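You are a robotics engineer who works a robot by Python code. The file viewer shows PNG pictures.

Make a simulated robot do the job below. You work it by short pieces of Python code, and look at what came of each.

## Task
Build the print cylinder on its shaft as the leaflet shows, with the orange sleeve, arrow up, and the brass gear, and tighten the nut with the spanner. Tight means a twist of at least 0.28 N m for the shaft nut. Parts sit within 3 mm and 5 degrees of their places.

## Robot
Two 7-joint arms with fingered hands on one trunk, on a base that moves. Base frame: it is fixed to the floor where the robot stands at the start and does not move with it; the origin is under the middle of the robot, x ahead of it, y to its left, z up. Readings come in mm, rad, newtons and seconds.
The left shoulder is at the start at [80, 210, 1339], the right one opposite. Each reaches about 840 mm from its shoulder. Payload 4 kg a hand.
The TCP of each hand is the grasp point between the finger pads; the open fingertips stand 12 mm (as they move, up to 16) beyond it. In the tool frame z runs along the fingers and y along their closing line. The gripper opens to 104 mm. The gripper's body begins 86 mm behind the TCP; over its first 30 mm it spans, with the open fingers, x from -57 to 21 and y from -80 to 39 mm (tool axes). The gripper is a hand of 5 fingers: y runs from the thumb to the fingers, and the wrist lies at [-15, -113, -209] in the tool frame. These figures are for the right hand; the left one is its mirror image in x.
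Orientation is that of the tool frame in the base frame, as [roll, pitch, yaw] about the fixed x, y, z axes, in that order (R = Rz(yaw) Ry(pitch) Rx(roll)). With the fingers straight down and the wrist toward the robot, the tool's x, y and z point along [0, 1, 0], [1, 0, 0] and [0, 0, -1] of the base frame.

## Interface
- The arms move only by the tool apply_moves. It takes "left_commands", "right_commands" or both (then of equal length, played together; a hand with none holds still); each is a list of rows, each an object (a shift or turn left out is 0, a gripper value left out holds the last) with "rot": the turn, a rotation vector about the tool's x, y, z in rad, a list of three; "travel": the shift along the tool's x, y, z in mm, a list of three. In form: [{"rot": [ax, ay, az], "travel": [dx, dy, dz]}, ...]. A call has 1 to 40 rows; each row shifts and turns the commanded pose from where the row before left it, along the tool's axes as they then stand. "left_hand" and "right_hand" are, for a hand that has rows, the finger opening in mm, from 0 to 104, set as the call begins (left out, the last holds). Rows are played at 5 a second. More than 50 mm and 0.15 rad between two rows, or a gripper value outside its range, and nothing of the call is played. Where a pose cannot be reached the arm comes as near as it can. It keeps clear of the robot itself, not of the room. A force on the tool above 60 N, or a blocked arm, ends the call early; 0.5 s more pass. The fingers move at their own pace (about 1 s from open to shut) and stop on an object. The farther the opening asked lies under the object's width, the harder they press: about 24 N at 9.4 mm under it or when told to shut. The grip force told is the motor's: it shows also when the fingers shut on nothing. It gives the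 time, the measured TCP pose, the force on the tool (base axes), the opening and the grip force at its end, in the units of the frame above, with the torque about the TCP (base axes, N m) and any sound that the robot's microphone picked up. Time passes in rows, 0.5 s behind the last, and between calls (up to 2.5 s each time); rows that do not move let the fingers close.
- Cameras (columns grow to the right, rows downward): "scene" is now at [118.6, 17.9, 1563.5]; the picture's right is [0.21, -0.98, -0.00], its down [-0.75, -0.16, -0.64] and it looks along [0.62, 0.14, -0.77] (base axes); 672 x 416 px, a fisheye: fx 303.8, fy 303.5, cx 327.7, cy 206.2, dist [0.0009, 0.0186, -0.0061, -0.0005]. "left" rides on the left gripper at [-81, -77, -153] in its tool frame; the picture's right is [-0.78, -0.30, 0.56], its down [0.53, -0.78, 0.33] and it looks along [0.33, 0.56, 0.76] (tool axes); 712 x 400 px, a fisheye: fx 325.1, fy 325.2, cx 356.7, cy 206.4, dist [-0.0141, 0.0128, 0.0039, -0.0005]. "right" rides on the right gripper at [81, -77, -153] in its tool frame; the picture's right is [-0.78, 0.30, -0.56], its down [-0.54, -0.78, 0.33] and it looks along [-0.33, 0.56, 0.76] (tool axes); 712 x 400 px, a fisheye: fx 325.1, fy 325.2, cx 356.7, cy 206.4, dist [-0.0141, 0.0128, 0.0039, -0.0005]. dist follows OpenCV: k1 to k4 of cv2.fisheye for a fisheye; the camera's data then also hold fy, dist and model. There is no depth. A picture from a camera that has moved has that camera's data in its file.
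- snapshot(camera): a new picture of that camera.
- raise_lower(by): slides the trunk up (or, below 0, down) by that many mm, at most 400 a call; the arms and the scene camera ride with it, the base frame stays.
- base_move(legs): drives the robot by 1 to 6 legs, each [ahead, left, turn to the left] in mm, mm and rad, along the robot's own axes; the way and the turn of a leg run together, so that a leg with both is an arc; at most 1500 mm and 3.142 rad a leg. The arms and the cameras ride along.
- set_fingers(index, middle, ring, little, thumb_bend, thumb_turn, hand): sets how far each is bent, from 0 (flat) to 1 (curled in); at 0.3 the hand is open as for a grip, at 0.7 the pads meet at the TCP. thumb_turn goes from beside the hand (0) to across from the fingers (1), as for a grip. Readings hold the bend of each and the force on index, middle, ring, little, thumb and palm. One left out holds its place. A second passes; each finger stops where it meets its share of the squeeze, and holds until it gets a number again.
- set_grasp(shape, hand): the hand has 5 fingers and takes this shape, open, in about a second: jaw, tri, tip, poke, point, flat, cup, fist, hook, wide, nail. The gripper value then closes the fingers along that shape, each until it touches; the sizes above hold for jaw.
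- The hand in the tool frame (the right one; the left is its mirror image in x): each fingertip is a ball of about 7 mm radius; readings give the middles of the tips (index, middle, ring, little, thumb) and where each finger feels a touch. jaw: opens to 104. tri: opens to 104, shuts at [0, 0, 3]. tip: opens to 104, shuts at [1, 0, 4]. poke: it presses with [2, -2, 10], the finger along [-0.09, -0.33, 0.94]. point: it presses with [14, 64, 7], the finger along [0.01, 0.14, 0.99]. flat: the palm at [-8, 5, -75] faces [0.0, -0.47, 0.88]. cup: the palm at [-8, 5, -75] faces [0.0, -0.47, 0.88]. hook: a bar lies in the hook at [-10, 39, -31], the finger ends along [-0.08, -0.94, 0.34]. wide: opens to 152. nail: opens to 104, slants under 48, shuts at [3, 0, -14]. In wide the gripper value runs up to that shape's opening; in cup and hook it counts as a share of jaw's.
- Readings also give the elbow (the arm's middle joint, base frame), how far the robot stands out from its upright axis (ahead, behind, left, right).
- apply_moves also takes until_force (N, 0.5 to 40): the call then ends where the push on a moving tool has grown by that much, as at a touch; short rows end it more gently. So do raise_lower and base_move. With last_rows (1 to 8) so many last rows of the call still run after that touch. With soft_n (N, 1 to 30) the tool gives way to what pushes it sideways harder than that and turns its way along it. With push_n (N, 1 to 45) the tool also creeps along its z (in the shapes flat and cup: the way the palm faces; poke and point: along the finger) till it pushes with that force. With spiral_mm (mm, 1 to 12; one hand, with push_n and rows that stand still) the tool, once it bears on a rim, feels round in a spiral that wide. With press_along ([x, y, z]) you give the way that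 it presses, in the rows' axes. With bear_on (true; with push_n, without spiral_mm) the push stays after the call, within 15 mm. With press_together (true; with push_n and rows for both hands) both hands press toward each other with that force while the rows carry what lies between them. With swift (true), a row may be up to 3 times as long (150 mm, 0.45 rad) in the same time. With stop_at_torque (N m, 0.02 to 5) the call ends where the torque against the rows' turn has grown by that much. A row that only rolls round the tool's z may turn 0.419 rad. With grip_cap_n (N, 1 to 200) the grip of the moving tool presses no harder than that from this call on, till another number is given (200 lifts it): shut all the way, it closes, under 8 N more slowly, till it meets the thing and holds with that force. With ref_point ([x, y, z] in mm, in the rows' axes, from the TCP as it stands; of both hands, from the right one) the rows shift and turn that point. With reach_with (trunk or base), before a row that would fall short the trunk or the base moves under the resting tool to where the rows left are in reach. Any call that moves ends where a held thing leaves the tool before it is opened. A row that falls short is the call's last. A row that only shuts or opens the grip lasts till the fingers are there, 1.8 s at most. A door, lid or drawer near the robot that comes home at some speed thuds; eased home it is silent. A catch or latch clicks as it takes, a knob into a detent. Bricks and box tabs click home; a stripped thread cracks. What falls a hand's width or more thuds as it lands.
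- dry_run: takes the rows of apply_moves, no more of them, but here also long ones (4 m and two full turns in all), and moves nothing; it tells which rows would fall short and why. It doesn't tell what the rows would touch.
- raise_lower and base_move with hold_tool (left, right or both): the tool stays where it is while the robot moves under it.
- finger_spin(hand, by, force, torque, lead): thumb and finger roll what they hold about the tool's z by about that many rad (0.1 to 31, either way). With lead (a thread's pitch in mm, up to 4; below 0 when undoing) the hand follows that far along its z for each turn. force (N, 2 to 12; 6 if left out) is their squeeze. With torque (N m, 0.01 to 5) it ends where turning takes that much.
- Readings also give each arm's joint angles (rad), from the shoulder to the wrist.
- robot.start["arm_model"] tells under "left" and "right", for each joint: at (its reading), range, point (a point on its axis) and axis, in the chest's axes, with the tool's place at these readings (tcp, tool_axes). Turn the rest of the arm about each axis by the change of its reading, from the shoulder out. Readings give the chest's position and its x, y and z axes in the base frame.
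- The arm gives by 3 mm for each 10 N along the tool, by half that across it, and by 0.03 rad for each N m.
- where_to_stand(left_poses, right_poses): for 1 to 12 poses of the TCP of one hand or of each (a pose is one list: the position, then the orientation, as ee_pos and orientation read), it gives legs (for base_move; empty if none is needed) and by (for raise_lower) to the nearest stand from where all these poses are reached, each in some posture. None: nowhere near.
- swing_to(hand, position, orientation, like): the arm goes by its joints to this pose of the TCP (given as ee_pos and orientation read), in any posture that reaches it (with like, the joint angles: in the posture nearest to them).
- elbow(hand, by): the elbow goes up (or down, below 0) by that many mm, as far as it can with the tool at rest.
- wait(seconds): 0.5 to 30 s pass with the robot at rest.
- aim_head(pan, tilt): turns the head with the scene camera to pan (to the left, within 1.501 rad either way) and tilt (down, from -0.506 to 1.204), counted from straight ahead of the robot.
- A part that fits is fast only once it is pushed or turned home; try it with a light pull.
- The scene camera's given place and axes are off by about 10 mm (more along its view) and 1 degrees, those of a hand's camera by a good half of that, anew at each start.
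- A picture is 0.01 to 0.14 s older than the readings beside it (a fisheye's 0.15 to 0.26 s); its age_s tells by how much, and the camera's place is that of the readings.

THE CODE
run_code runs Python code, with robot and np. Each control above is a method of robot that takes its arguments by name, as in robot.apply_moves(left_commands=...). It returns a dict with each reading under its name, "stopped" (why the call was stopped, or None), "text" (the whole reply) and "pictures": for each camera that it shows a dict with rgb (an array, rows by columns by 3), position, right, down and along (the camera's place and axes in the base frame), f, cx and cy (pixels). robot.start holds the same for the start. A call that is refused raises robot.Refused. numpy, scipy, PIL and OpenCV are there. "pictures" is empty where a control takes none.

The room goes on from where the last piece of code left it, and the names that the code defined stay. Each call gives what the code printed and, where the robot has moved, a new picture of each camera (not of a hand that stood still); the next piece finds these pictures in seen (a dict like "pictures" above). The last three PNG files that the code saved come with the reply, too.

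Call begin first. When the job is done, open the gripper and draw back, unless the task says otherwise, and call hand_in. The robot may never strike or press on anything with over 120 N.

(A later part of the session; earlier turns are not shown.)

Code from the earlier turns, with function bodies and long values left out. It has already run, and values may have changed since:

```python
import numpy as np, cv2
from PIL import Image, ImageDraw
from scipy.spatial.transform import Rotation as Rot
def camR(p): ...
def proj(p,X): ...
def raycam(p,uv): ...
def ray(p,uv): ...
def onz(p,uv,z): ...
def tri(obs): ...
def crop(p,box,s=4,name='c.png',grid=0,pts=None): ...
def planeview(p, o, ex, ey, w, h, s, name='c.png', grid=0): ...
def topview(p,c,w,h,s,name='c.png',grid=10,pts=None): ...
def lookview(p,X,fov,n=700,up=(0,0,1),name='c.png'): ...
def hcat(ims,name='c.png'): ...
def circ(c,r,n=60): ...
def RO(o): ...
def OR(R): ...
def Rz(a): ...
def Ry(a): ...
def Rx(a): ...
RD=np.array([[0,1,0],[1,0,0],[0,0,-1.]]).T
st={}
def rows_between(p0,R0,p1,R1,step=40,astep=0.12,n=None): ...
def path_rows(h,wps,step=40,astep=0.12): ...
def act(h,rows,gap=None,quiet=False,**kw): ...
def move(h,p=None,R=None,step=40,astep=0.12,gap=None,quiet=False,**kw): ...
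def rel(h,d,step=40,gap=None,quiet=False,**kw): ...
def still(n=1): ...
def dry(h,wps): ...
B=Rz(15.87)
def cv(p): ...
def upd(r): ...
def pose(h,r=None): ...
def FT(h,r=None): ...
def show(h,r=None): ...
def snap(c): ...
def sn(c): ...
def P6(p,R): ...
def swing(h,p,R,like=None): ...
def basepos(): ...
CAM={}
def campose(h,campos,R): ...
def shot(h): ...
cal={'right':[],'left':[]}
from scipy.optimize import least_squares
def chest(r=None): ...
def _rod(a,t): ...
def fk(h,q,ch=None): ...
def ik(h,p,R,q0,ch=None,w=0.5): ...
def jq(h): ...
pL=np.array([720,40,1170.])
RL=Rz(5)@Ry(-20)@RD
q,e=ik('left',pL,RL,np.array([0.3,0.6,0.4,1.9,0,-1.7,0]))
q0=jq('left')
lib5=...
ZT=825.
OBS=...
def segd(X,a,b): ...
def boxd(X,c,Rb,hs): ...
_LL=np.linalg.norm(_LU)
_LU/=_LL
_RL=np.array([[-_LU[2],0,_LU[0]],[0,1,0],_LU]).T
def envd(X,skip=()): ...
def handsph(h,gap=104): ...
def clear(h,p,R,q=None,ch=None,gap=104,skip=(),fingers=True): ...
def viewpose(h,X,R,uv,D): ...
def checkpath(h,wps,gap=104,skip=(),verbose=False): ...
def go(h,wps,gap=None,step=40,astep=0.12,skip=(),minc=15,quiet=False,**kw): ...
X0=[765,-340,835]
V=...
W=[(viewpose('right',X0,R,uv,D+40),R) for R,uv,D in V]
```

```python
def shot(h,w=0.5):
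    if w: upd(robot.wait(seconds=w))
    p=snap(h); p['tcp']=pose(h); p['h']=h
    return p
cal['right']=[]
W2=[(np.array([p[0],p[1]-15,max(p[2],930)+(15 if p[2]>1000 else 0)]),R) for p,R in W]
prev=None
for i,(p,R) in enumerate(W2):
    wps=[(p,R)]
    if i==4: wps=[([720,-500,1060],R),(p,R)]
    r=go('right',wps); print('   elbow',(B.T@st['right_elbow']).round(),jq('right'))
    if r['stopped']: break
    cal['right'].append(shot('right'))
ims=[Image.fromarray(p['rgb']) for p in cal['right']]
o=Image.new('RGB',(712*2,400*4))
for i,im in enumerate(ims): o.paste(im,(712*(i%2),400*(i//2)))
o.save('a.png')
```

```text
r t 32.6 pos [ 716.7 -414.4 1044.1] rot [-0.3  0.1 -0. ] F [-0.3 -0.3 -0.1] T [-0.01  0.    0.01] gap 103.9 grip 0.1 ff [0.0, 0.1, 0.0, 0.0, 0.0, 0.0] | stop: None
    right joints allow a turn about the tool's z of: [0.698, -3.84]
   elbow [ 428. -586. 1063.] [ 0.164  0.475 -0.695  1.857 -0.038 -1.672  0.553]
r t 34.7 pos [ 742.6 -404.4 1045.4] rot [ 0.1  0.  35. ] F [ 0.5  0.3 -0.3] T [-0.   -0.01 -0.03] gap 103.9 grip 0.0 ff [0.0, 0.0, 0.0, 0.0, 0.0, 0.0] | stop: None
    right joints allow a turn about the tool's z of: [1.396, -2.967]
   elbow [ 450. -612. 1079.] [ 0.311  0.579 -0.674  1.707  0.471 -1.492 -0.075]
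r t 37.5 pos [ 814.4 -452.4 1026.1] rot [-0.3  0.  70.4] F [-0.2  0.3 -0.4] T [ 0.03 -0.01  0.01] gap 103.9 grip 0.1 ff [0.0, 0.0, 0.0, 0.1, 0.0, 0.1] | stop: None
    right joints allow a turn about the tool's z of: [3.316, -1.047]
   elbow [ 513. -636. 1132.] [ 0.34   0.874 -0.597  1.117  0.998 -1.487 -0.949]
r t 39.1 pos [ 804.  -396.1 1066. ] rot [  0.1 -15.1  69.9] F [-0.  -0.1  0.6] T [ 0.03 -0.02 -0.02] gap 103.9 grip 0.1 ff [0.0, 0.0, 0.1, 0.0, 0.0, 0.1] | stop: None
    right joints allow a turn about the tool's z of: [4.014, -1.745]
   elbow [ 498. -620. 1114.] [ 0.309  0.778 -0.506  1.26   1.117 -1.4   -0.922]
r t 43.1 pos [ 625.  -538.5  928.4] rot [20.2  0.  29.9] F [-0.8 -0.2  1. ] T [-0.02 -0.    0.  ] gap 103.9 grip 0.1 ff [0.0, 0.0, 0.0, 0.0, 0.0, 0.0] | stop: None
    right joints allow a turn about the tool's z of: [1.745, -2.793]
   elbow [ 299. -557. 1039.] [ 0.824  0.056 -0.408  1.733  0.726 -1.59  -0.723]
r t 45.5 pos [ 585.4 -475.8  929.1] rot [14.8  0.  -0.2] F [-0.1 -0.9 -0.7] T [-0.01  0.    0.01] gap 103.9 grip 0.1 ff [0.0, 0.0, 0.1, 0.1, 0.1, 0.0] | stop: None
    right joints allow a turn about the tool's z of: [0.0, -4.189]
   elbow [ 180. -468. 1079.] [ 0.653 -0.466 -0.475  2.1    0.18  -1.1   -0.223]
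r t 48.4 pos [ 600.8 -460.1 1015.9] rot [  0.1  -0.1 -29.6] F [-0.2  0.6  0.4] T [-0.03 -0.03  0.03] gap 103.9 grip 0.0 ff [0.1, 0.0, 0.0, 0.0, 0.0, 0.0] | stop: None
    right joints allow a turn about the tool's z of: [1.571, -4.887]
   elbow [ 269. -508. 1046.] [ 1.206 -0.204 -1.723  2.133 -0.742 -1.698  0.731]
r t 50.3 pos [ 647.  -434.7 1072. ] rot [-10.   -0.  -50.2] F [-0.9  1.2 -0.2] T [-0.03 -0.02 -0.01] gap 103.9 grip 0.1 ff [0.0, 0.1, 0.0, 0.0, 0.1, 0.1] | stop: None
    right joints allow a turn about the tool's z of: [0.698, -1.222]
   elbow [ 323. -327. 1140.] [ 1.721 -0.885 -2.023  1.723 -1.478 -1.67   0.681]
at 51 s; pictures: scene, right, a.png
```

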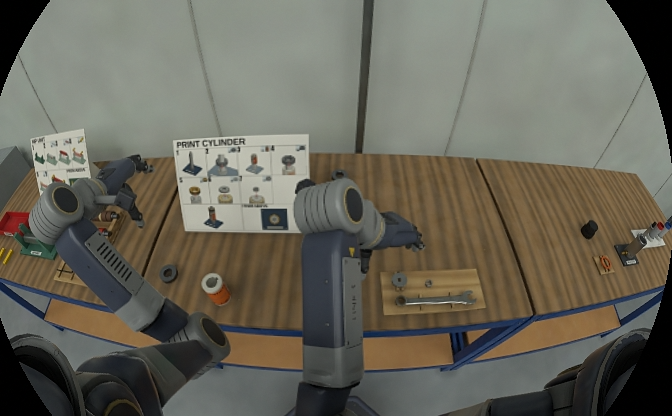

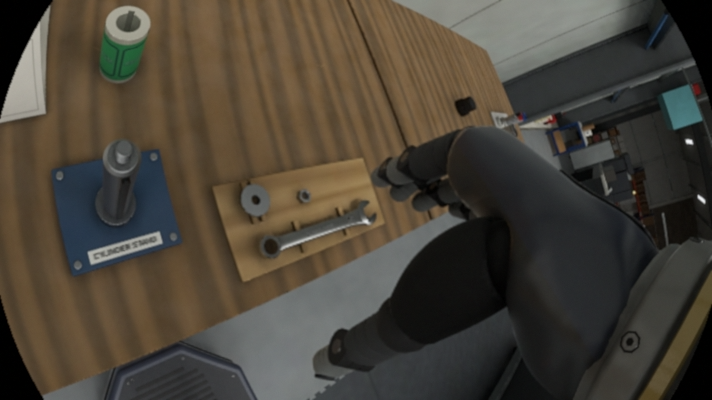

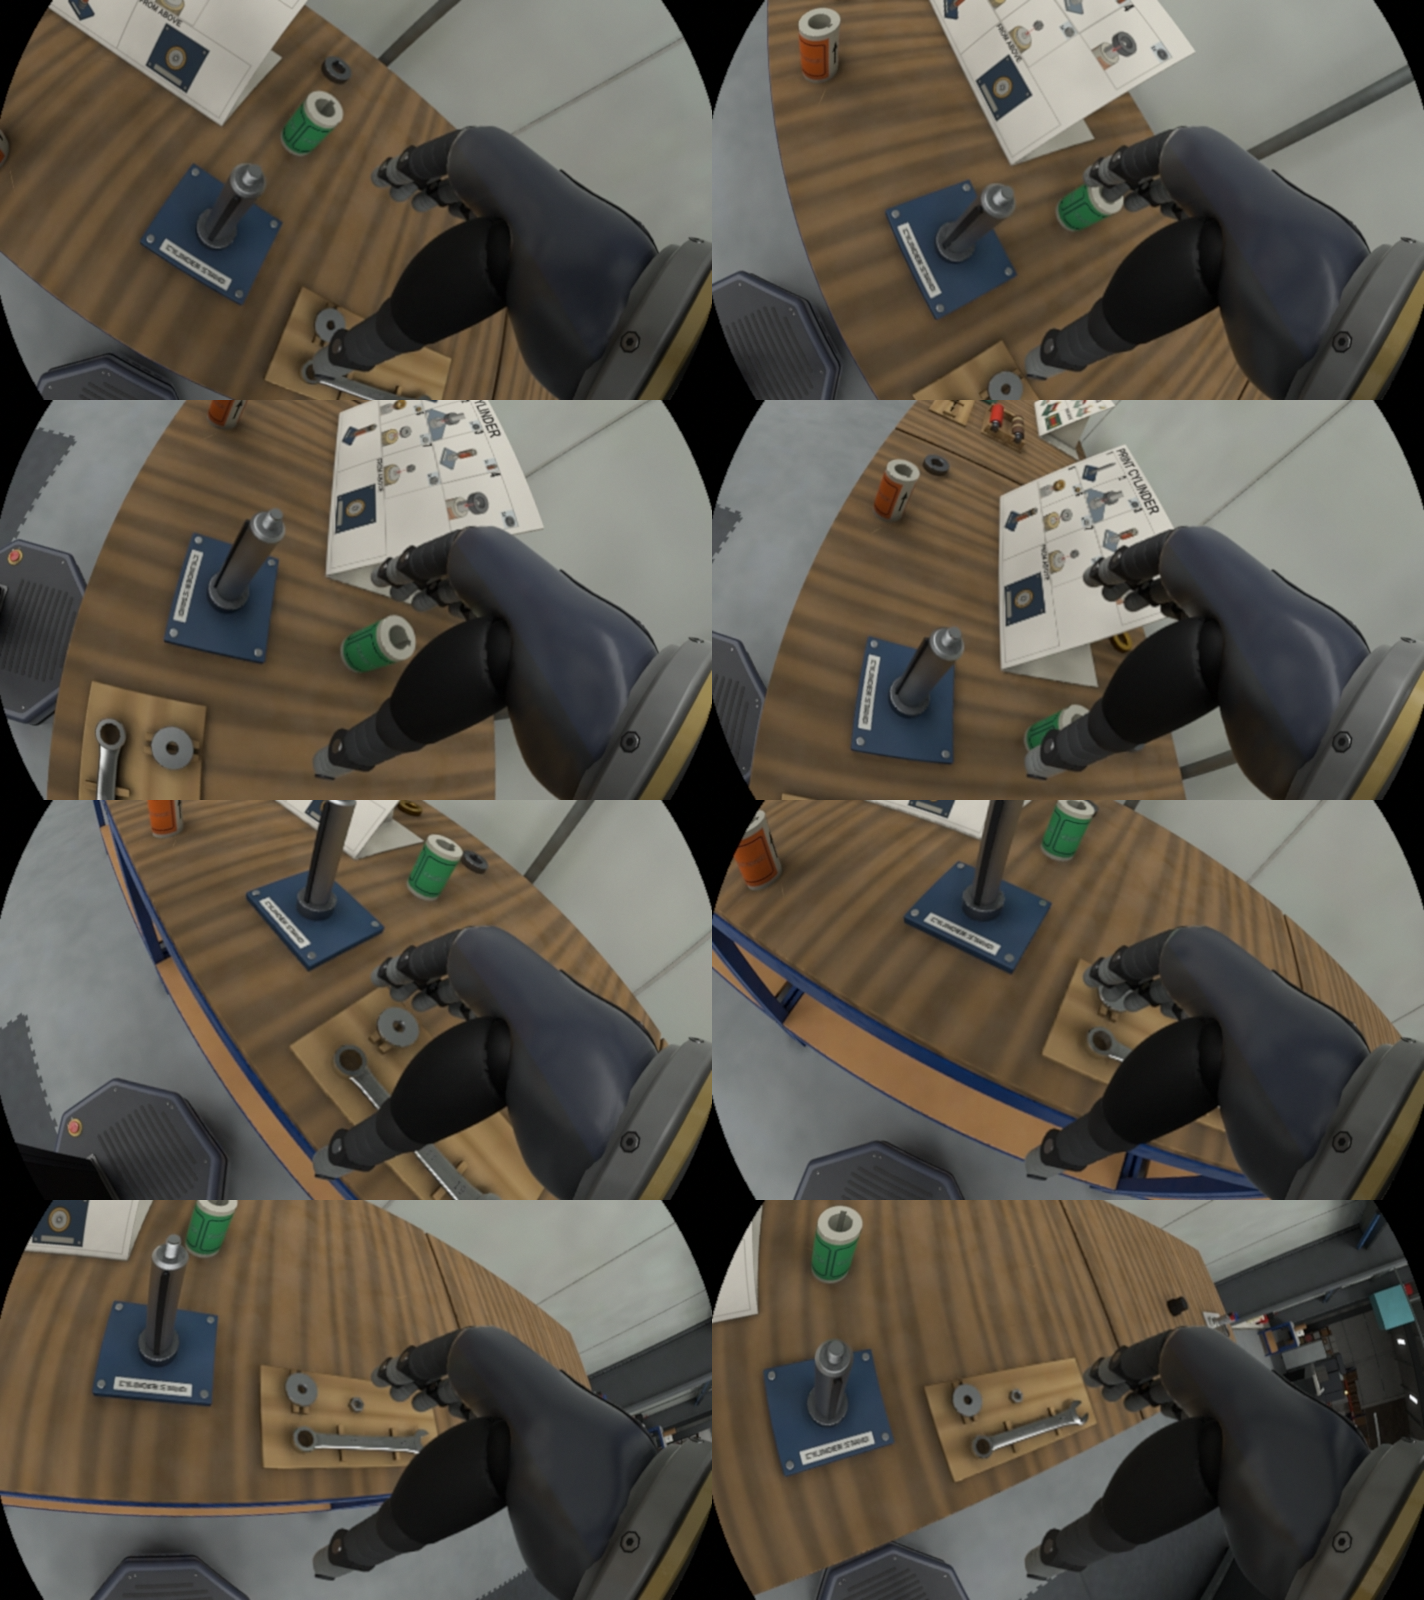

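```python
for p in cal['right']:
    t,R=p['tcp']; print((R.T@(p['position']-t)).round(2),np.degrees(Rot.from_matrix(R.T@camR(p)@CAM['right'][1].T).as_rotvec()).round(3),p['age_s'])
ims=[topview(p,[765,-340,833],180,180,2,None,grid=20) for p in cal['right']]
o=Image.new('RGB',(1440,720))
for i,im in enumerate(ims): o.paste(im,(360*(i%4),360*(i//4)))
o.save('a.png')
```

```text
[  81.24  -76.72 -154.8 ] [0.112 0.022 0.133] 0.194
[  80.99  -76.42 -153.2 ] [ 0.016 -0.026  0.002] 0.185
[  81.99  -76.68 -153.47] [ 0.075 -0.001  0.095] 0.188
[  81.72  -76.52 -153.27] [ 0.119 -0.088  0.074] 0.198
[  80.2   -78.   -154.05] [0.165 0.074 0.054] 0.197
[  80.04  -78.77 -154.61] [ 0.161  0.049 -0.095] 0.186
[  80.77  -76.98 -152.56] [0.191 0.047 0.061] 0.196
[  81.22  -78.43 -154.34] [-0.013  0.079  0.073] 0.198
at 51 s; pictures: a.png
```

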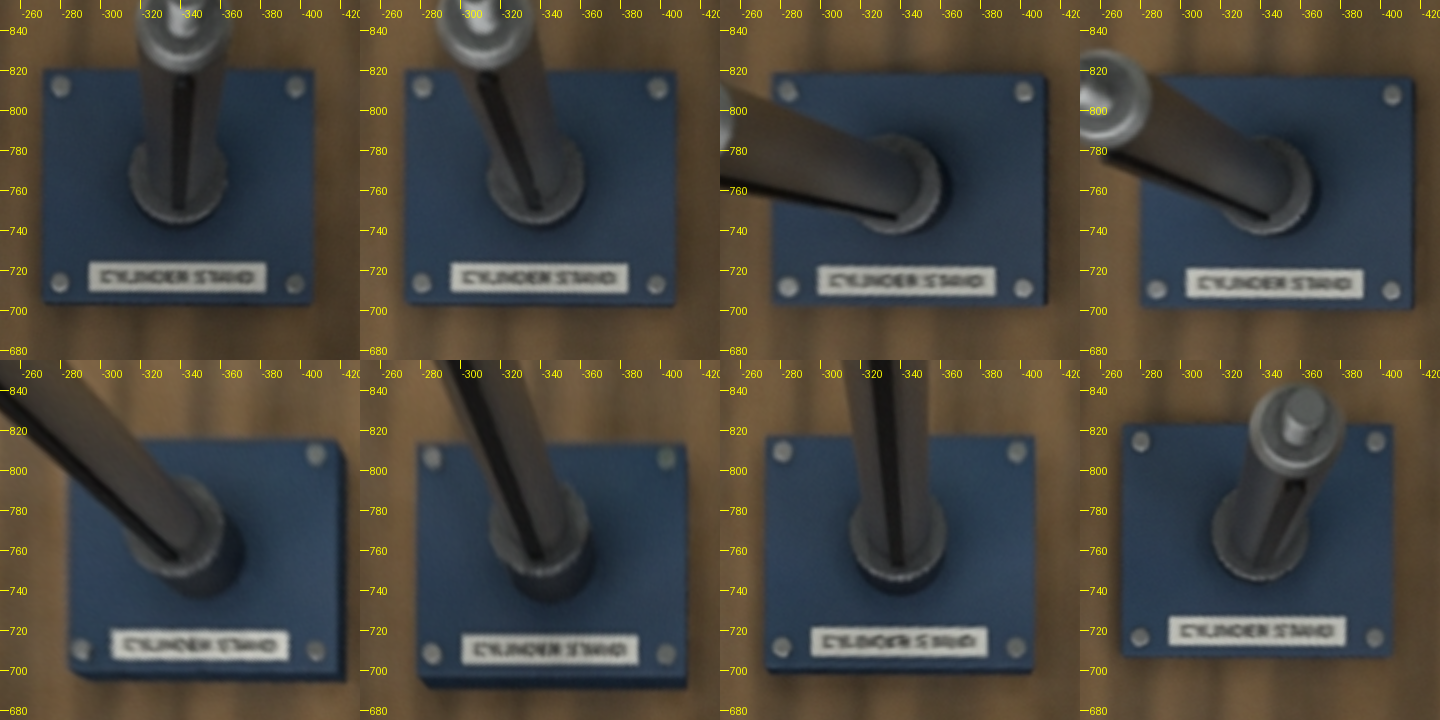

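```python
lib6=r'''
CORR={'left':np.zeros(6),'right':np.zeros(6)}
def corr(p,x=None,src='cam'):
    h=p['h']; x=CORR[h] if x is None else x; q=dict(p)
    if 'raw' not in q: q['raw']=(p['position'].copy(),camR(p).copy())
    t,R=q['raw']
    if src=='tcp':
        a,b=p['tcp']; t=a+b@NOM[h][0]; R=b@NOM[h][1]
    q['position']=t+R@x[:3]; R=R@Rot.from_rotvec(x[3:6]/300).as_matrix()
    q['right'],q['down'],q['along']=R.T
    return q
def gray(p):
    if 'g' not in p: p['g']=cv2.cvtColor(p['rgb'],cv2.COLOR_RGB2GRAY).astype(np.float32)
    return p['g']
def patch(p,X,ex,ey,half,s=2):
    n=int(half*s); a=np.arange(-n,n+1)/s; u,v=np.meshgrid(a,a)
    q=proj(p,np.array(X)+u.reshape(-1,1)*ex+v.reshape(-1,1)*ey).reshape(u.shape+(2,)).astype(np.float32)
    ok=q[...,0].min()>2 and q[...,0].max()<p['rgb'].shape[1]-3 and q[...,1].min()>2 and q[...,1].max()<p['rgb'].shape[0]-3
    return cv2.remap(gray(p),q[...,0],q[...,1],cv2.INTER_CUBIC),ok
def match(ref,p,X,ex,ey,half,srch,s=2,Xr=None):
    a,ok=patch(ref,X if Xr is None else Xr,ex,ey,half,s)
    _,ok2=patch(p,X,ex,ey,half,1); b,_=patch(p,X,ex,ey,half+srch,s)
    if not(ok and ok2): return None,0
    a=cv2.GaussianBlur(a,(0,0),s*0.7); b=cv2.GaussianBlur(b,(0,0),s*0.7)
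    m=cv2.matchTemplate(b,a,cv2.TM_CCOEFF_NORMED); j,i=np.unravel_index(m.argmax(),m.shape)
    if i in(0,m.shape[1]-1) or j in (0,m.shape[0]-1): return None,0
    di=(m[j,i-1]-m[j,i+1])/(2*(m[j,i-1]-2*m[j,i]+m[j,i+1])); dj=(m[j-1,i]-m[j+1,i])/(2*(m[j-1,i]-2*m[j,i]+m[j+1,i]))
    c=(m.shape[0]-1)/2
    return proj(p,np.array(X)+(i+di-c)/s*ex+(j+dj-c)/s*ey)[0],m[j,i]
'''
open('lib6.py','w').write(lib6); exec(lib6)
NOM={}
NOM['right']=(np.array([81,-77,-153.5]),Rot.from_matrix([p['tcp'][1].T@camR(p) for p in cal['right']]).mean().as_matrix())
EX,EY=np.array([0,-1,0.]),np.array([-1,0,0.])
C=cal['right']
feats=[]  # X, ex, ey, half, ref
for X in [(812,-280),(812,-397.5),(714,-279.5),(714,-397.5)]: feats.append([np.array([*X,835.]),EX,EY,12,0])
for X in [(717,-300),(717,-339),(717,-378)]: feats.append([np.array([*X,834.]),EX,EY,12,0])
LB2=np.array([897,-65,825.])
def onleaf(p,uv):
    d=ray(p,uv); n=_RL[:,0]; return p['position']+d*((LB2-p['position'])@n)/(d@n)
for ref,uvs in [(0,[(176,57),(222,120),(163,14),(200,45)]),(1,[(291,88),(403,50),(447,55),(328,30),(282,47),(364,8)]),(2,[(360,33),(396,36),(460,60),(395,72),(434,75)])]:
    for uv in uvs: feats.append([onleaf(C[ref],uv),EX,-_LU,16,ref])
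for uv,z in [((255,200),842),((304,196),836),((270,245),842),((216,187),828),((244,278),828),((128,24),903)]:
    feats.append([onz(C[7],uv,z),EX,EY,22 if z>840 else 12,7])
feats.append([onz(C[1],(107,20),903),EX,EY,25,3])
feats[-1][0]=onz(C[3],(190,70),903)
def collect(C,feats,srch,thr=0.85,x=None):
    obs=[]; CC=[corr(p,x) for p in C]
    for k,(X,ex,ey,half,ref) in enumerate(feats):
        o=[(ref,k,proj(CC[ref],X)[0])]
        for i,p in enumerate(CC):
            if i==ref: continue
            uv,sc=match(CC[ref],p,X,ex,ey,half,srch)
            if uv is not None and sc>thr: o.append((i,k,uv))
        if len(o)>=3: obs+=o
    return obs
def BA(C,feats,obs,src='cam',x0=None):
    ks=sorted({k for i,k,uv in obs}); idx={k:j for j,k in enumerate(ks)}
    by={}
    for i,k,uv in obs: by.setdefault(i,[]).append((idx[k],uv))
    def f(z):
        X=z[6:].reshape(-1,3); r=[]
        for i,l in by.items():
            r.append((proj(corr(C[i],z[:6],src),X[[a for a,b in l]])-np.array([b for a,b in l])).ravel())
        return np.concatenate(r)
    s=least_squares(f,np.r_[np.zeros(6) if x0 is None else x0,np.concatenate([feats[k][0] for k in ks])],loss='soft_l1',f_scale=0.5)
    r=s.fun.reshape(-1,2); cov=np.linalg.pinv(s.jac.T@s.jac)*np.mean(r**2)
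    print(src,'n',len(obs),'x',s.x[:6],'sd',np.sqrt(np.diag(cov))[:6],'med res',np.median(np.linalg.norm(r,axis=1)),'rms',np.sqrt((r**2).mean()))
    return s.x[:6],{k:s.x[6:].reshape(-1,3)[j] for k,j in idx.items()},r,by
x=np.zeros(6)
for it,srch in enumerate((18,8,5)):
    obs=collect(C,feats,srch,0.85,x)
    x,Xs,res,by=BA(C,feats,obs,'cam',x)
    for k,X in Xs.items(): feats[k][0]=X
BA(C,feats,obs,'tcp',x)
for k,X in Xs.items(): print(k,X.round(1),[i for i,kk,uv in obs if kk==k])
j=0
for i,l in by.items(): print(i,len(l),res[j:j+len(l)].mean(0),res[j:j+len(l)].std(0)); j+=len(l)
```

```text
cam n 90 x [-6.797  7.638 13.344 -2.099 -0.914  2.906] sd [0.852 1.232 0.666 0.796 0.551 0.558] med res 0.36948489792728934 rms 0.4840006521384796
cam n 94 x [-6.788  7.58  13.214 -2.113 -0.842  2.93 ] sd [0.839 1.207 0.651 0.777 0.541 0.544] med res 0.39105488099200975 rms 0.480077519630942
cam n 93 x [-6.807  7.534 13.31  -2.153 -0.886  2.864] sd [0.616 0.903 0.48  0.58  0.398 0.403] med res 0.385860876438734 rms 0.35311504450332054
tcp n 93 x [-3.276  4.776 11.247 -1.193 -1.67   0.748] sd [0.729 1.029 0.593 0.674 0.464 0.471] med res 0.4057655070519664 rms 0.38779114232416984
0 [ 816.1 -282.4  806.9] [0, 1, 2, 6, 7]
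1 [ 815.9 -404.1  805.3] [0, 1, 6, 7]
2 [ 715.3 -280.5  806.5] [0, 1, 2, 3, 5, 6, 7]
3 [ 714.8 -402.4  806.9] [0, 1, 2, 3, 5, 6, 7]
4 [ 717.8 -301.1  805.1] [0, 1, 2, 3, 4, 5, 6, 7]
5 [ 717.5 -341.6  804.9] [0, 1, 2, 3, 4, 5, 6, 7]
6 [ 717.  -381.8  804.8] [0, 1, 2, 3, 4, 5, 6, 7]
7 [ 922.9 -162.4  838.9] [0, 1, 2, 3, 6]
8 [ 903.3 -268.4  805.2] [0, 1, 2, 3, 4, 6, 7]
10 [ 938.  -187.7  869.4] [0, 1, 2, 3]
11 [ 921.6 -162.4  836.6] [1, 0, 2, 3, 6]
14 [ 966.4 -124.9  922. ] [1, 2, 3]
15 [934.  -86.8 868.4] [1, 2, 3]
20 [ 953.9 -114.4  901.1] [2, 1, 3]
25 [ 758.4 -476.8  801.2] [7, 0, 1, 2, 5, 6]
26 [ 634.9 -473.8  799. ] [7, 0, 2, 4, 5, 6]
27 [ 956.3 -375.2  882.8] [7, 0, 2, 4]
0 14 [ 0.145 -0.012] [0.137 0.143]
1 15 [-0.668  0.06 ] [0.332 0.196]
2 16 [-0.201  0.168] [0.172 0.208]
6 12 [0.239 0.015] [0.125 0.122]
7 11 [-0.407  0.049] [0.189 0.134]
3 12 [ 0.611 -0.279] [0.125 0.121]
5 7 [0.211 0.087] [0.224 0.112]
4 6 [ 0.243 -0.294] [0.137 0.071]
at 51 s; pictures: none, as the robot has not moved
```

```python
def sphere_outline(p,c,r,n=40):
    d=c-p['position']; d/=np.linalg.norm(d); a=np.cross(d,[0,0,1.]); a/=np.linalg.norm(a); b=np.cross(d,a)
    t=np.linspace(0,2*np.pi,n,endpoint=False)[:,None]; return c+r*(np.cos(t)*a+np.sin(t)*b)
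p=C[5]; t,R=p['tcp']; tips=t+np.array(st['right_fingertips'])@R.T
ims=[]
for xx in (np.zeros(6),x):
    q=corr(p,xx,'tcp'); pts=np.vstack([sphere_outline(q,c,7) for c in tips])
    ims.append(crop(q,(355,140,465,225),6,None,pts=pts))
    q=corr(C[7],xx,'tcp'); t7,R7=q['tcp']; pts=np.vstack([sphere_outline(q,c,7) for c in t7+np.array(st['right_fingertips'])@R7.T])
    ims.append(crop(q,(290,315,400,400),6,None,pts=pts))
o=Image.new('RGB',(1320,1020))
for i,im in enumerate(ims): o.paste(im,(660*(i%2),510*(i//2)))
o.save('a.png')
```

```text
at 51 s; pictures: a.png
```

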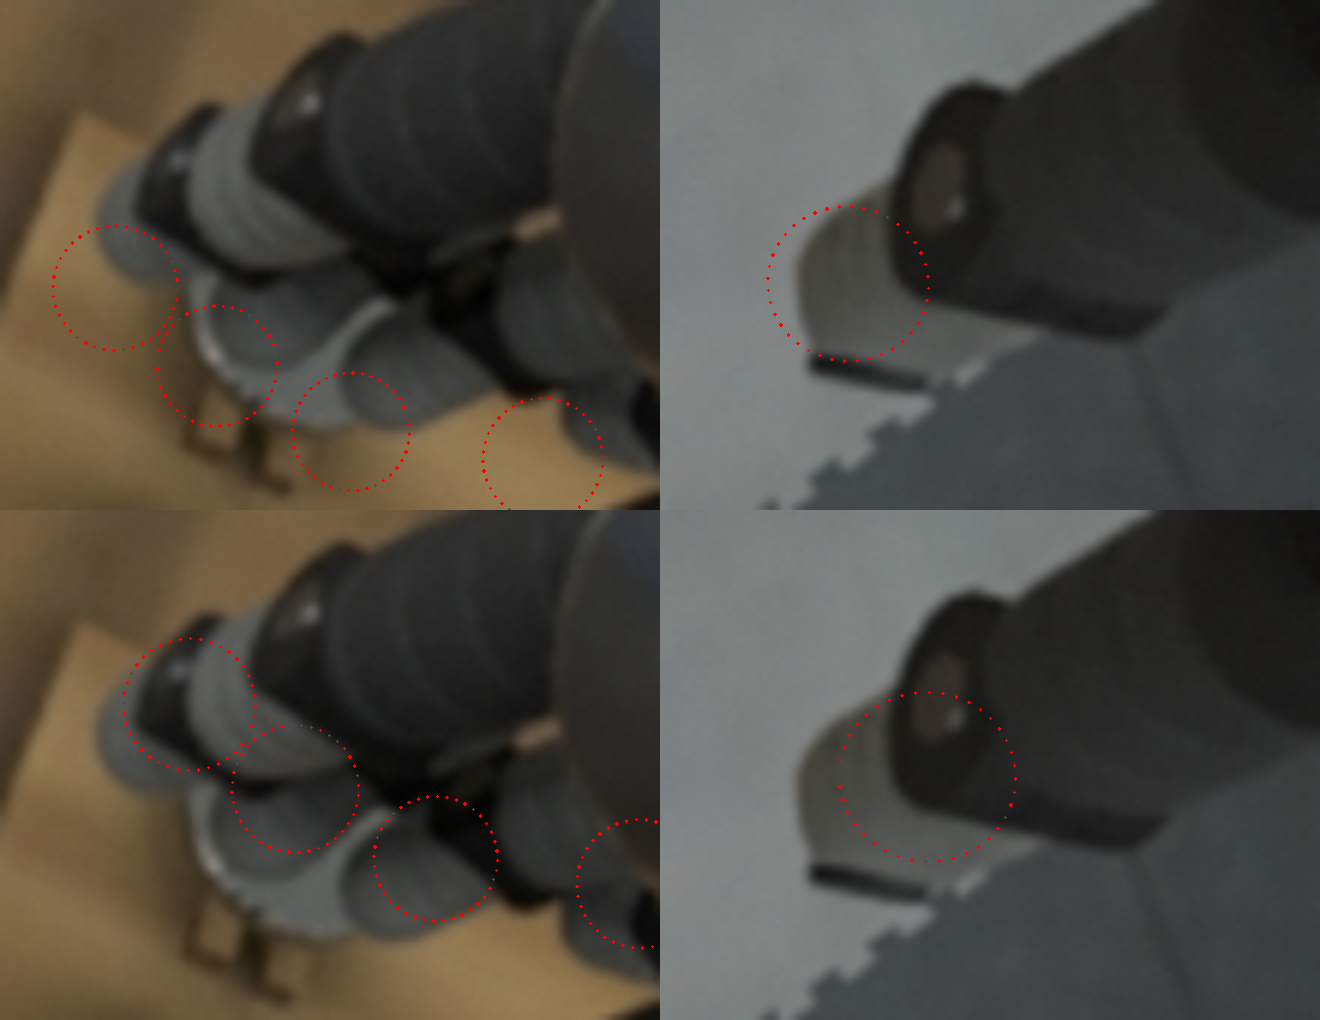

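```python
lib7=r'''
def posed(p,x,e=None,wc=0.5):
    # mean of the two noisy pose readings, then mount error x, then per-picture error e (tool frame)
    h=p['h']; t,R=p.get('raw',(p['position'],camR(p))); a,b=p['tcp']
    b2=R@NOM[h][1].T; a2=t-b2@NOM[h][0]
    a=a+(a2-a)*wc; b=b@Rot.from_rotvec(wc*Rot.from_matrix(b.T@b2).as_rotvec()).as_matrix()
    if e is not None: a=a+e[:3]; b=Rot.from_rotvec(e[3:]/300).as_matrix()@b
    q=dict(p); q['raw']=(t,R); q['tcpf']=(a,b)
    Rc=b@NOM[h][1]; q['position']=a+b@NOM[h][0]+Rc@x[:3]; q['right'],q['down'],q['along']=(Rc@Rot.from_rotvec(x[3:6]/300).as_matrix()).T
    return q
def toolcam(h,x=None):
    x=CORR[h] if x is None else x
    q=dict(robot.start['pictures'][h]); q['position']=NOM[h][0]+NOM[h][1]@x[:3]; q['right'],q['down'],q['along']=(NOM[h][1]@Rot.from_rotvec(x[3:6]/300).as_matrix()).T
    return q
def BA2(C,feats,obs,tipobs,wc=0.5,sp=0.5,sr=0.3,st_=1.0,zfix=None,x0=None):
    ks=sorted({k for i,k,uv in obs}); idx={k:j for j,k in enumerate(ks)}; by={}; n=len(C); h=C[0]['h']
    for i,k,uv in obs: by.setdefault(i,[]).append((idx[k],uv))
    def f(z):
        E=z[6:6+6*n].reshape(n,6); X=z[6+6*n:].reshape(-1,3); r=[]
        for i,l in by.items():
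            r.append((proj(posed(C[i],z[:6],E[i],wc),X[[a for a,b in l]])-np.array([b for a,b in l])).ravel()/0.2)
        r.append((E/np.array([sp]*3+[sr]*3)).ravel())
        if tipobs is not None: r.append((proj(toolcam(h,z[:6]),tipobs[0])-tipobs[1]).ravel()/st_)
        if zfix: r.append([(X[idx[k],2]-v)/0.3 for k,v in zfix.items()])
        r.append(z[:6]/np.array([6,6,9,3,3,3]))
        return np.concatenate(r)
    s=least_squares(f,np.r_[np.zeros(6) if x0 is None else x0,np.zeros(6*n),np.concatenate([feats[k][0] for k in ks])],loss='soft_l1',f_scale=2)
    cov=np.linalg.pinv(s.jac.T@s.jac); E=s.x[6:6+6*n].reshape(n,6)
    print('wc',wc,'cost',round(s.cost,1),'x',s.x[:6],'sd',np.sqrt(np.diag(cov))[:6],'px',np.sqrt(np.mean(s.fun[:2*len(obs)]**2))*0.2,'E rms',np.sqrt((E**2).mean(0)))
    if tipobs is not None: print('  tips',(proj(toolcam(h,s.x[:6]),tipobs[0])-tipobs[1]).round(1).tolist())
    return s.x[:6],{k:s.x[6+6*n:].reshape(-1,3)[j] for k,j in idx.items()},E
'''
open('lib7.py','w').write(lib7); exec(lib7)
tp=np.array(st['right_fingertips']); print(tp)
tipobs=(tp[[0,1,2,4]],np.array([(381.0,176.2),(398.7,191.5),(421.2,201.5),(325.7,362)]))
for wc in (0,0.5,1):
    x,Xs,E=BA2(C,feats,obs,tipobs,wc); print('   ',Xs[0],Xs[3],Xs[5])
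x,Xs,E=BA2(C,feats,obs,None,0.5); print('   ',Xs[0],Xs[3],Xs[5])
```

```text
[[  5.7  57.9   2.6]
 [-10.8  58.8   4.1]
 [-28.7  59.4  -0.1]
 [-43.   57.4 -18.7]
 [  0.3 -59.3   1.9]]
wc 0 cost 44.5 x [-2.826  5.548 10.923 -0.901 -1.718  1.216] sd [0.407 0.523 0.59  0.596 0.417 0.471] px 0.1222638954488645 E rms [0.345 0.437 0.415 0.077 0.123 0.245]
  tips [[-0.3, 0.7], [-0.3, -0.8], [0.5, 0.8], [0.6, -0.7]]
    [ 815.389 -282.91   813.634] [ 715.81  -402.894  813.677] [ 717.981 -342.67   812.224]
wc 0.5 cost 40.5 x [-2.867  5.571 10.775 -0.901 -1.768  1.005] sd [0.406 0.524 0.589 0.595 0.414 0.472] px 0.11968563694455317 E rms [0.391 0.384 0.233 0.08  0.096 0.19 ]
  tips [[-0.2, 0.7], [-0.2, -0.7], [0.5, 0.8], [0.7, -0.9]]
    [ 815.686 -282.347  812.589] [ 715.797 -402.781  812.781] [ 717.958 -342.357  811.262]
wc 1 cost 43.4 x [-2.878  5.624 10.699 -0.867 -1.837  0.804] sd [0.407 0.527 0.592 0.599 0.418 0.475] px 0.12050519342480003 E rms [0.586 0.399 0.269 0.096 0.094 0.169]
  tips [[-0.1, 0.6], [-0.1, -0.8], [0.6, 0.8], [0.7, -1.0]]
    [ 815.954 -281.8    811.528] [ 715.774 -402.681  811.859] [ 717.918 -342.065  810.286]
wc 0.5 cost 38.2 x [-4.321  6.228 11.468 -1.392 -1.32   1.762] sd [1.305 0.889 1.211 0.727 0.522 0.794] px 0.11900234451272902 E rms [0.317 0.325 0.247 0.081 0.123 0.194]
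    [ 815.777 -282.522  810.773] [ 715.415 -402.724  810.967] [ 717.773 -342.256  809.449]
at 51 s; pictures: none, as the robot has not moved
```

```python
x,Xs,E=BA2(C,feats,obs,tipobs,0.5); CORR['right']=x
for k,X in Xs.items(): feats[k][0]=X
CR=[posed(p,x,e) for p,e in zip(C,E)]
print([Xs[k].round(1) for k in range(7)], np.mean([Xs[k] for k in range(4)],0))
SH=np.mean([Xs[k] for k in range(4)],0)[:2]
def sideview(p,c,w,h,s,grid=10,name=None,pts=None):
    d=np.array(c,float)-p['position']; d[2]=0; d/=np.linalg.norm(d); ex=np.array([d[1],-d[0],0])
    im=planeview(p,c,ex,[0,0,-1],w,h,s,None); dr=ImageDraw.Draw(im)
    for z in np.arange(np.ceil((c[2]-h/2)/grid)*grid,c[2]+h/2,grid):
        v=(c[2]+h/2-z)*s; dr.line([(0,v),(8,v)],fill=(255,255,0)); dr.text((10,v-5),'%d'%z,fill=(255,255,0))
    for a in np.arange(np.ceil(-w/2/grid)*grid,w/2,grid):
        u=(a+w/2)*s; dr.line([(u,0),(u,8)],fill=(255,255,0)); dr.text((u+2,8),'%d'%a,fill=(255,255,0))
    if name: im.save(name)
    return im
hcat([sideview(CR[i],[*SH,905],70,220,4.5) for i in (2,4,5,6,7)],'a.png')
ims=[topview(CR[i],[*SH,955],60,60,6,None) for i in (0,1,2,3,6,7)]
o=Image.new('RGB',(1080,720))
for i,im in enumerate(ims): o.paste(im,(360*(i%3),360*(i//3)))
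o.save('b.png')
```

```text
wc 0.5 cost 40.5 x [-2.867  5.571 10.775 -0.901 -1.768  1.005] sd [0.406 0.524 0.589 0.595 0.414 0.472] px 0.11968563694455317 E rms [0.391 0.384 0.233 0.08  0.096 0.19 ]
  tips [[-0.2, 0.7], [-0.2, -0.7], [0.5, 0.8], [0.7, -0.9]]
[array([ 815.7, -282.3,  812.6]), array([ 816.2, -403.6,  811.6]), array([ 715.4, -281.4,  812.4]), array([ 715.8, -402.8,  812.8]), array([ 718. , -302. ,  811.4]), array([ 718. , -342.4,  811.3]), array([ 717.8, -382.3,  811.2])] [ 765.761 -342.528  812.353]
at 51 s; pictures: a.png, b.png
```

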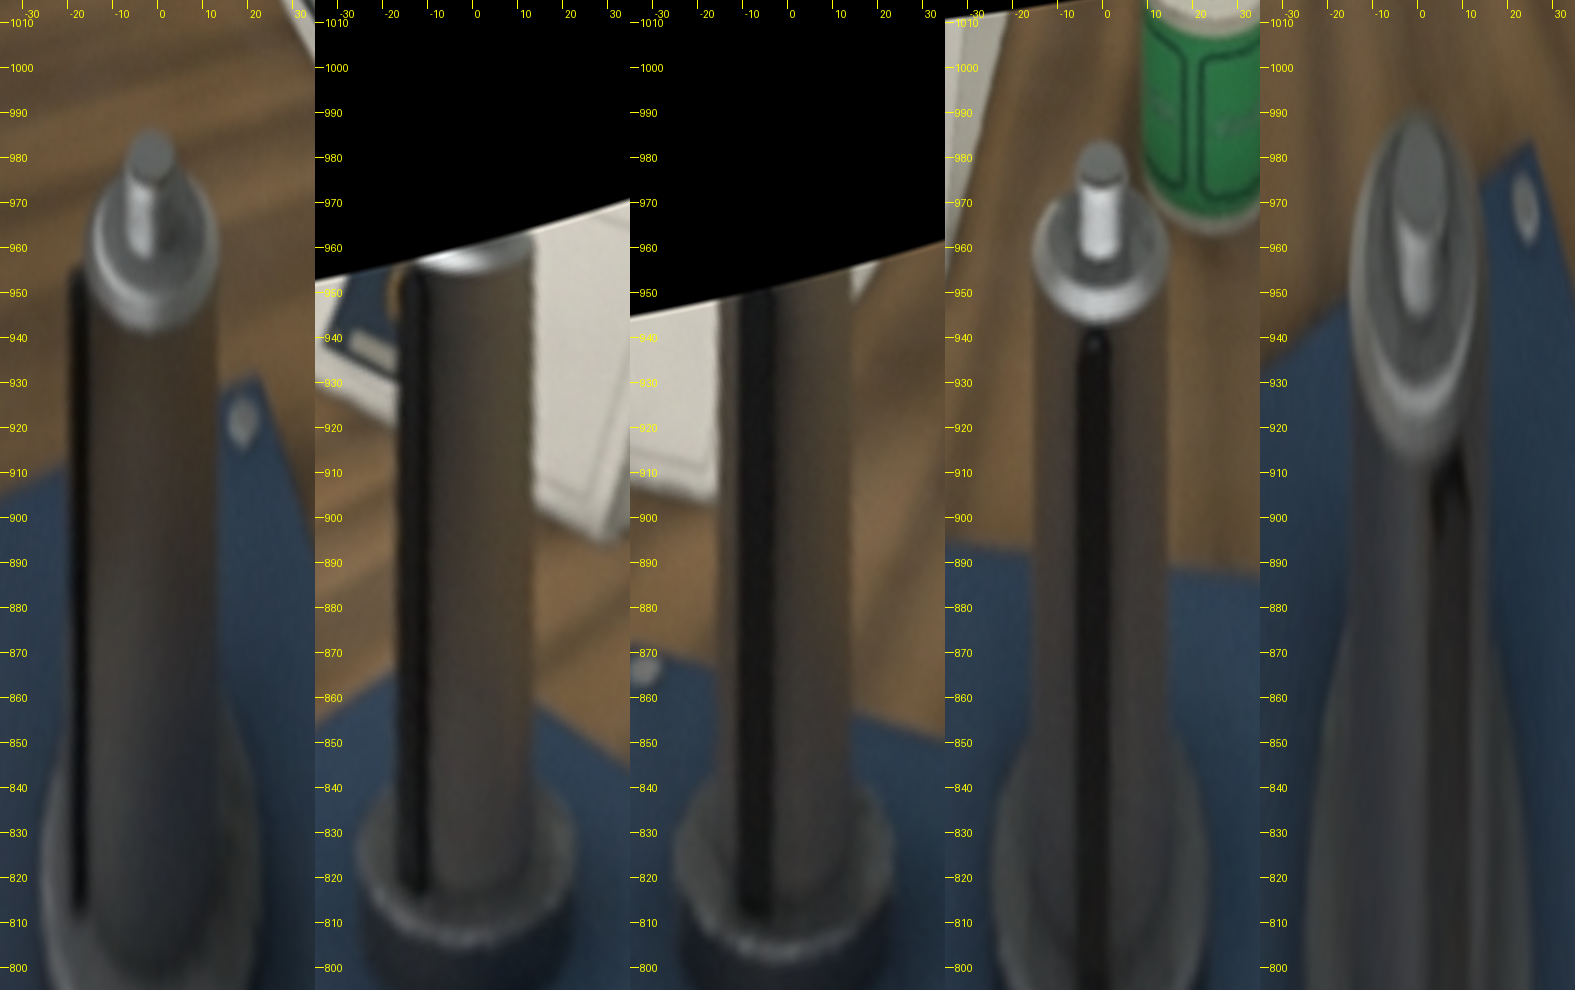

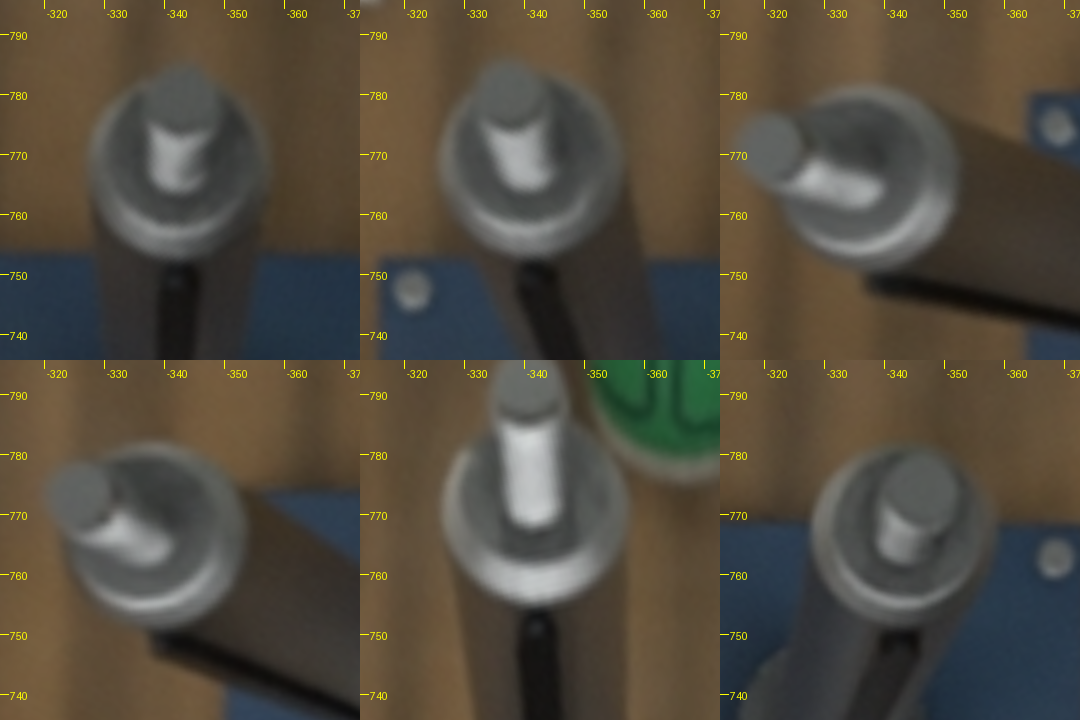

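```python
def tv2w(c,w,h,s,px): return np.array([c[0]+h/2-px[1]/s,c[1]+w/2-px[0]/s,c[2]])
ids=(0,1,2,3,6,7)
stud=[(182,97),(150,94),(49,148),(77,136),(167,28),(201,127)]
rim=[(179,168),(171,166),(145,178),(155,176),(175,152),(184,178)]
for nm,l in (('stud',stud),('rim',rim)):
    print(nm,tri([(CR[i],proj(CR[i],tv2w([*SH,955],60,60,6,q))[0]) for i,q in zip(ids,l)]))
a=topview(CR[7],[690,-585,812],320,160,4.5,'a.png',grid=10)
b=topview(CR[6],[690,-585,812],320,160,4.5,'b.png',grid=10)
hcat([sideview(CR[i],[680,-33,850],100,130,6) for i in (1,3)],'c.png')
```

```text
stud (array([ 764.23 , -342.313,  980.539]), [array([-0.,  0.]), array([-0.5, -0.4]), array([-0.3,  0.2]), array([-0.1,  0.5]), array([ 0.1, -0.7]), array([ 0.1, -0. ])])
rim (array([ 764.128, -342.223,  961.714]), [array([ 0. , -0.1]), array([-0.2,  0. ]), array([-0.5,  0.3]), array([-0.2, -0.2]), array([ 0.1, -0.2]), array([-0.2, -0.7])])
at 51 s; pictures: a.png, b.png, c.png
```

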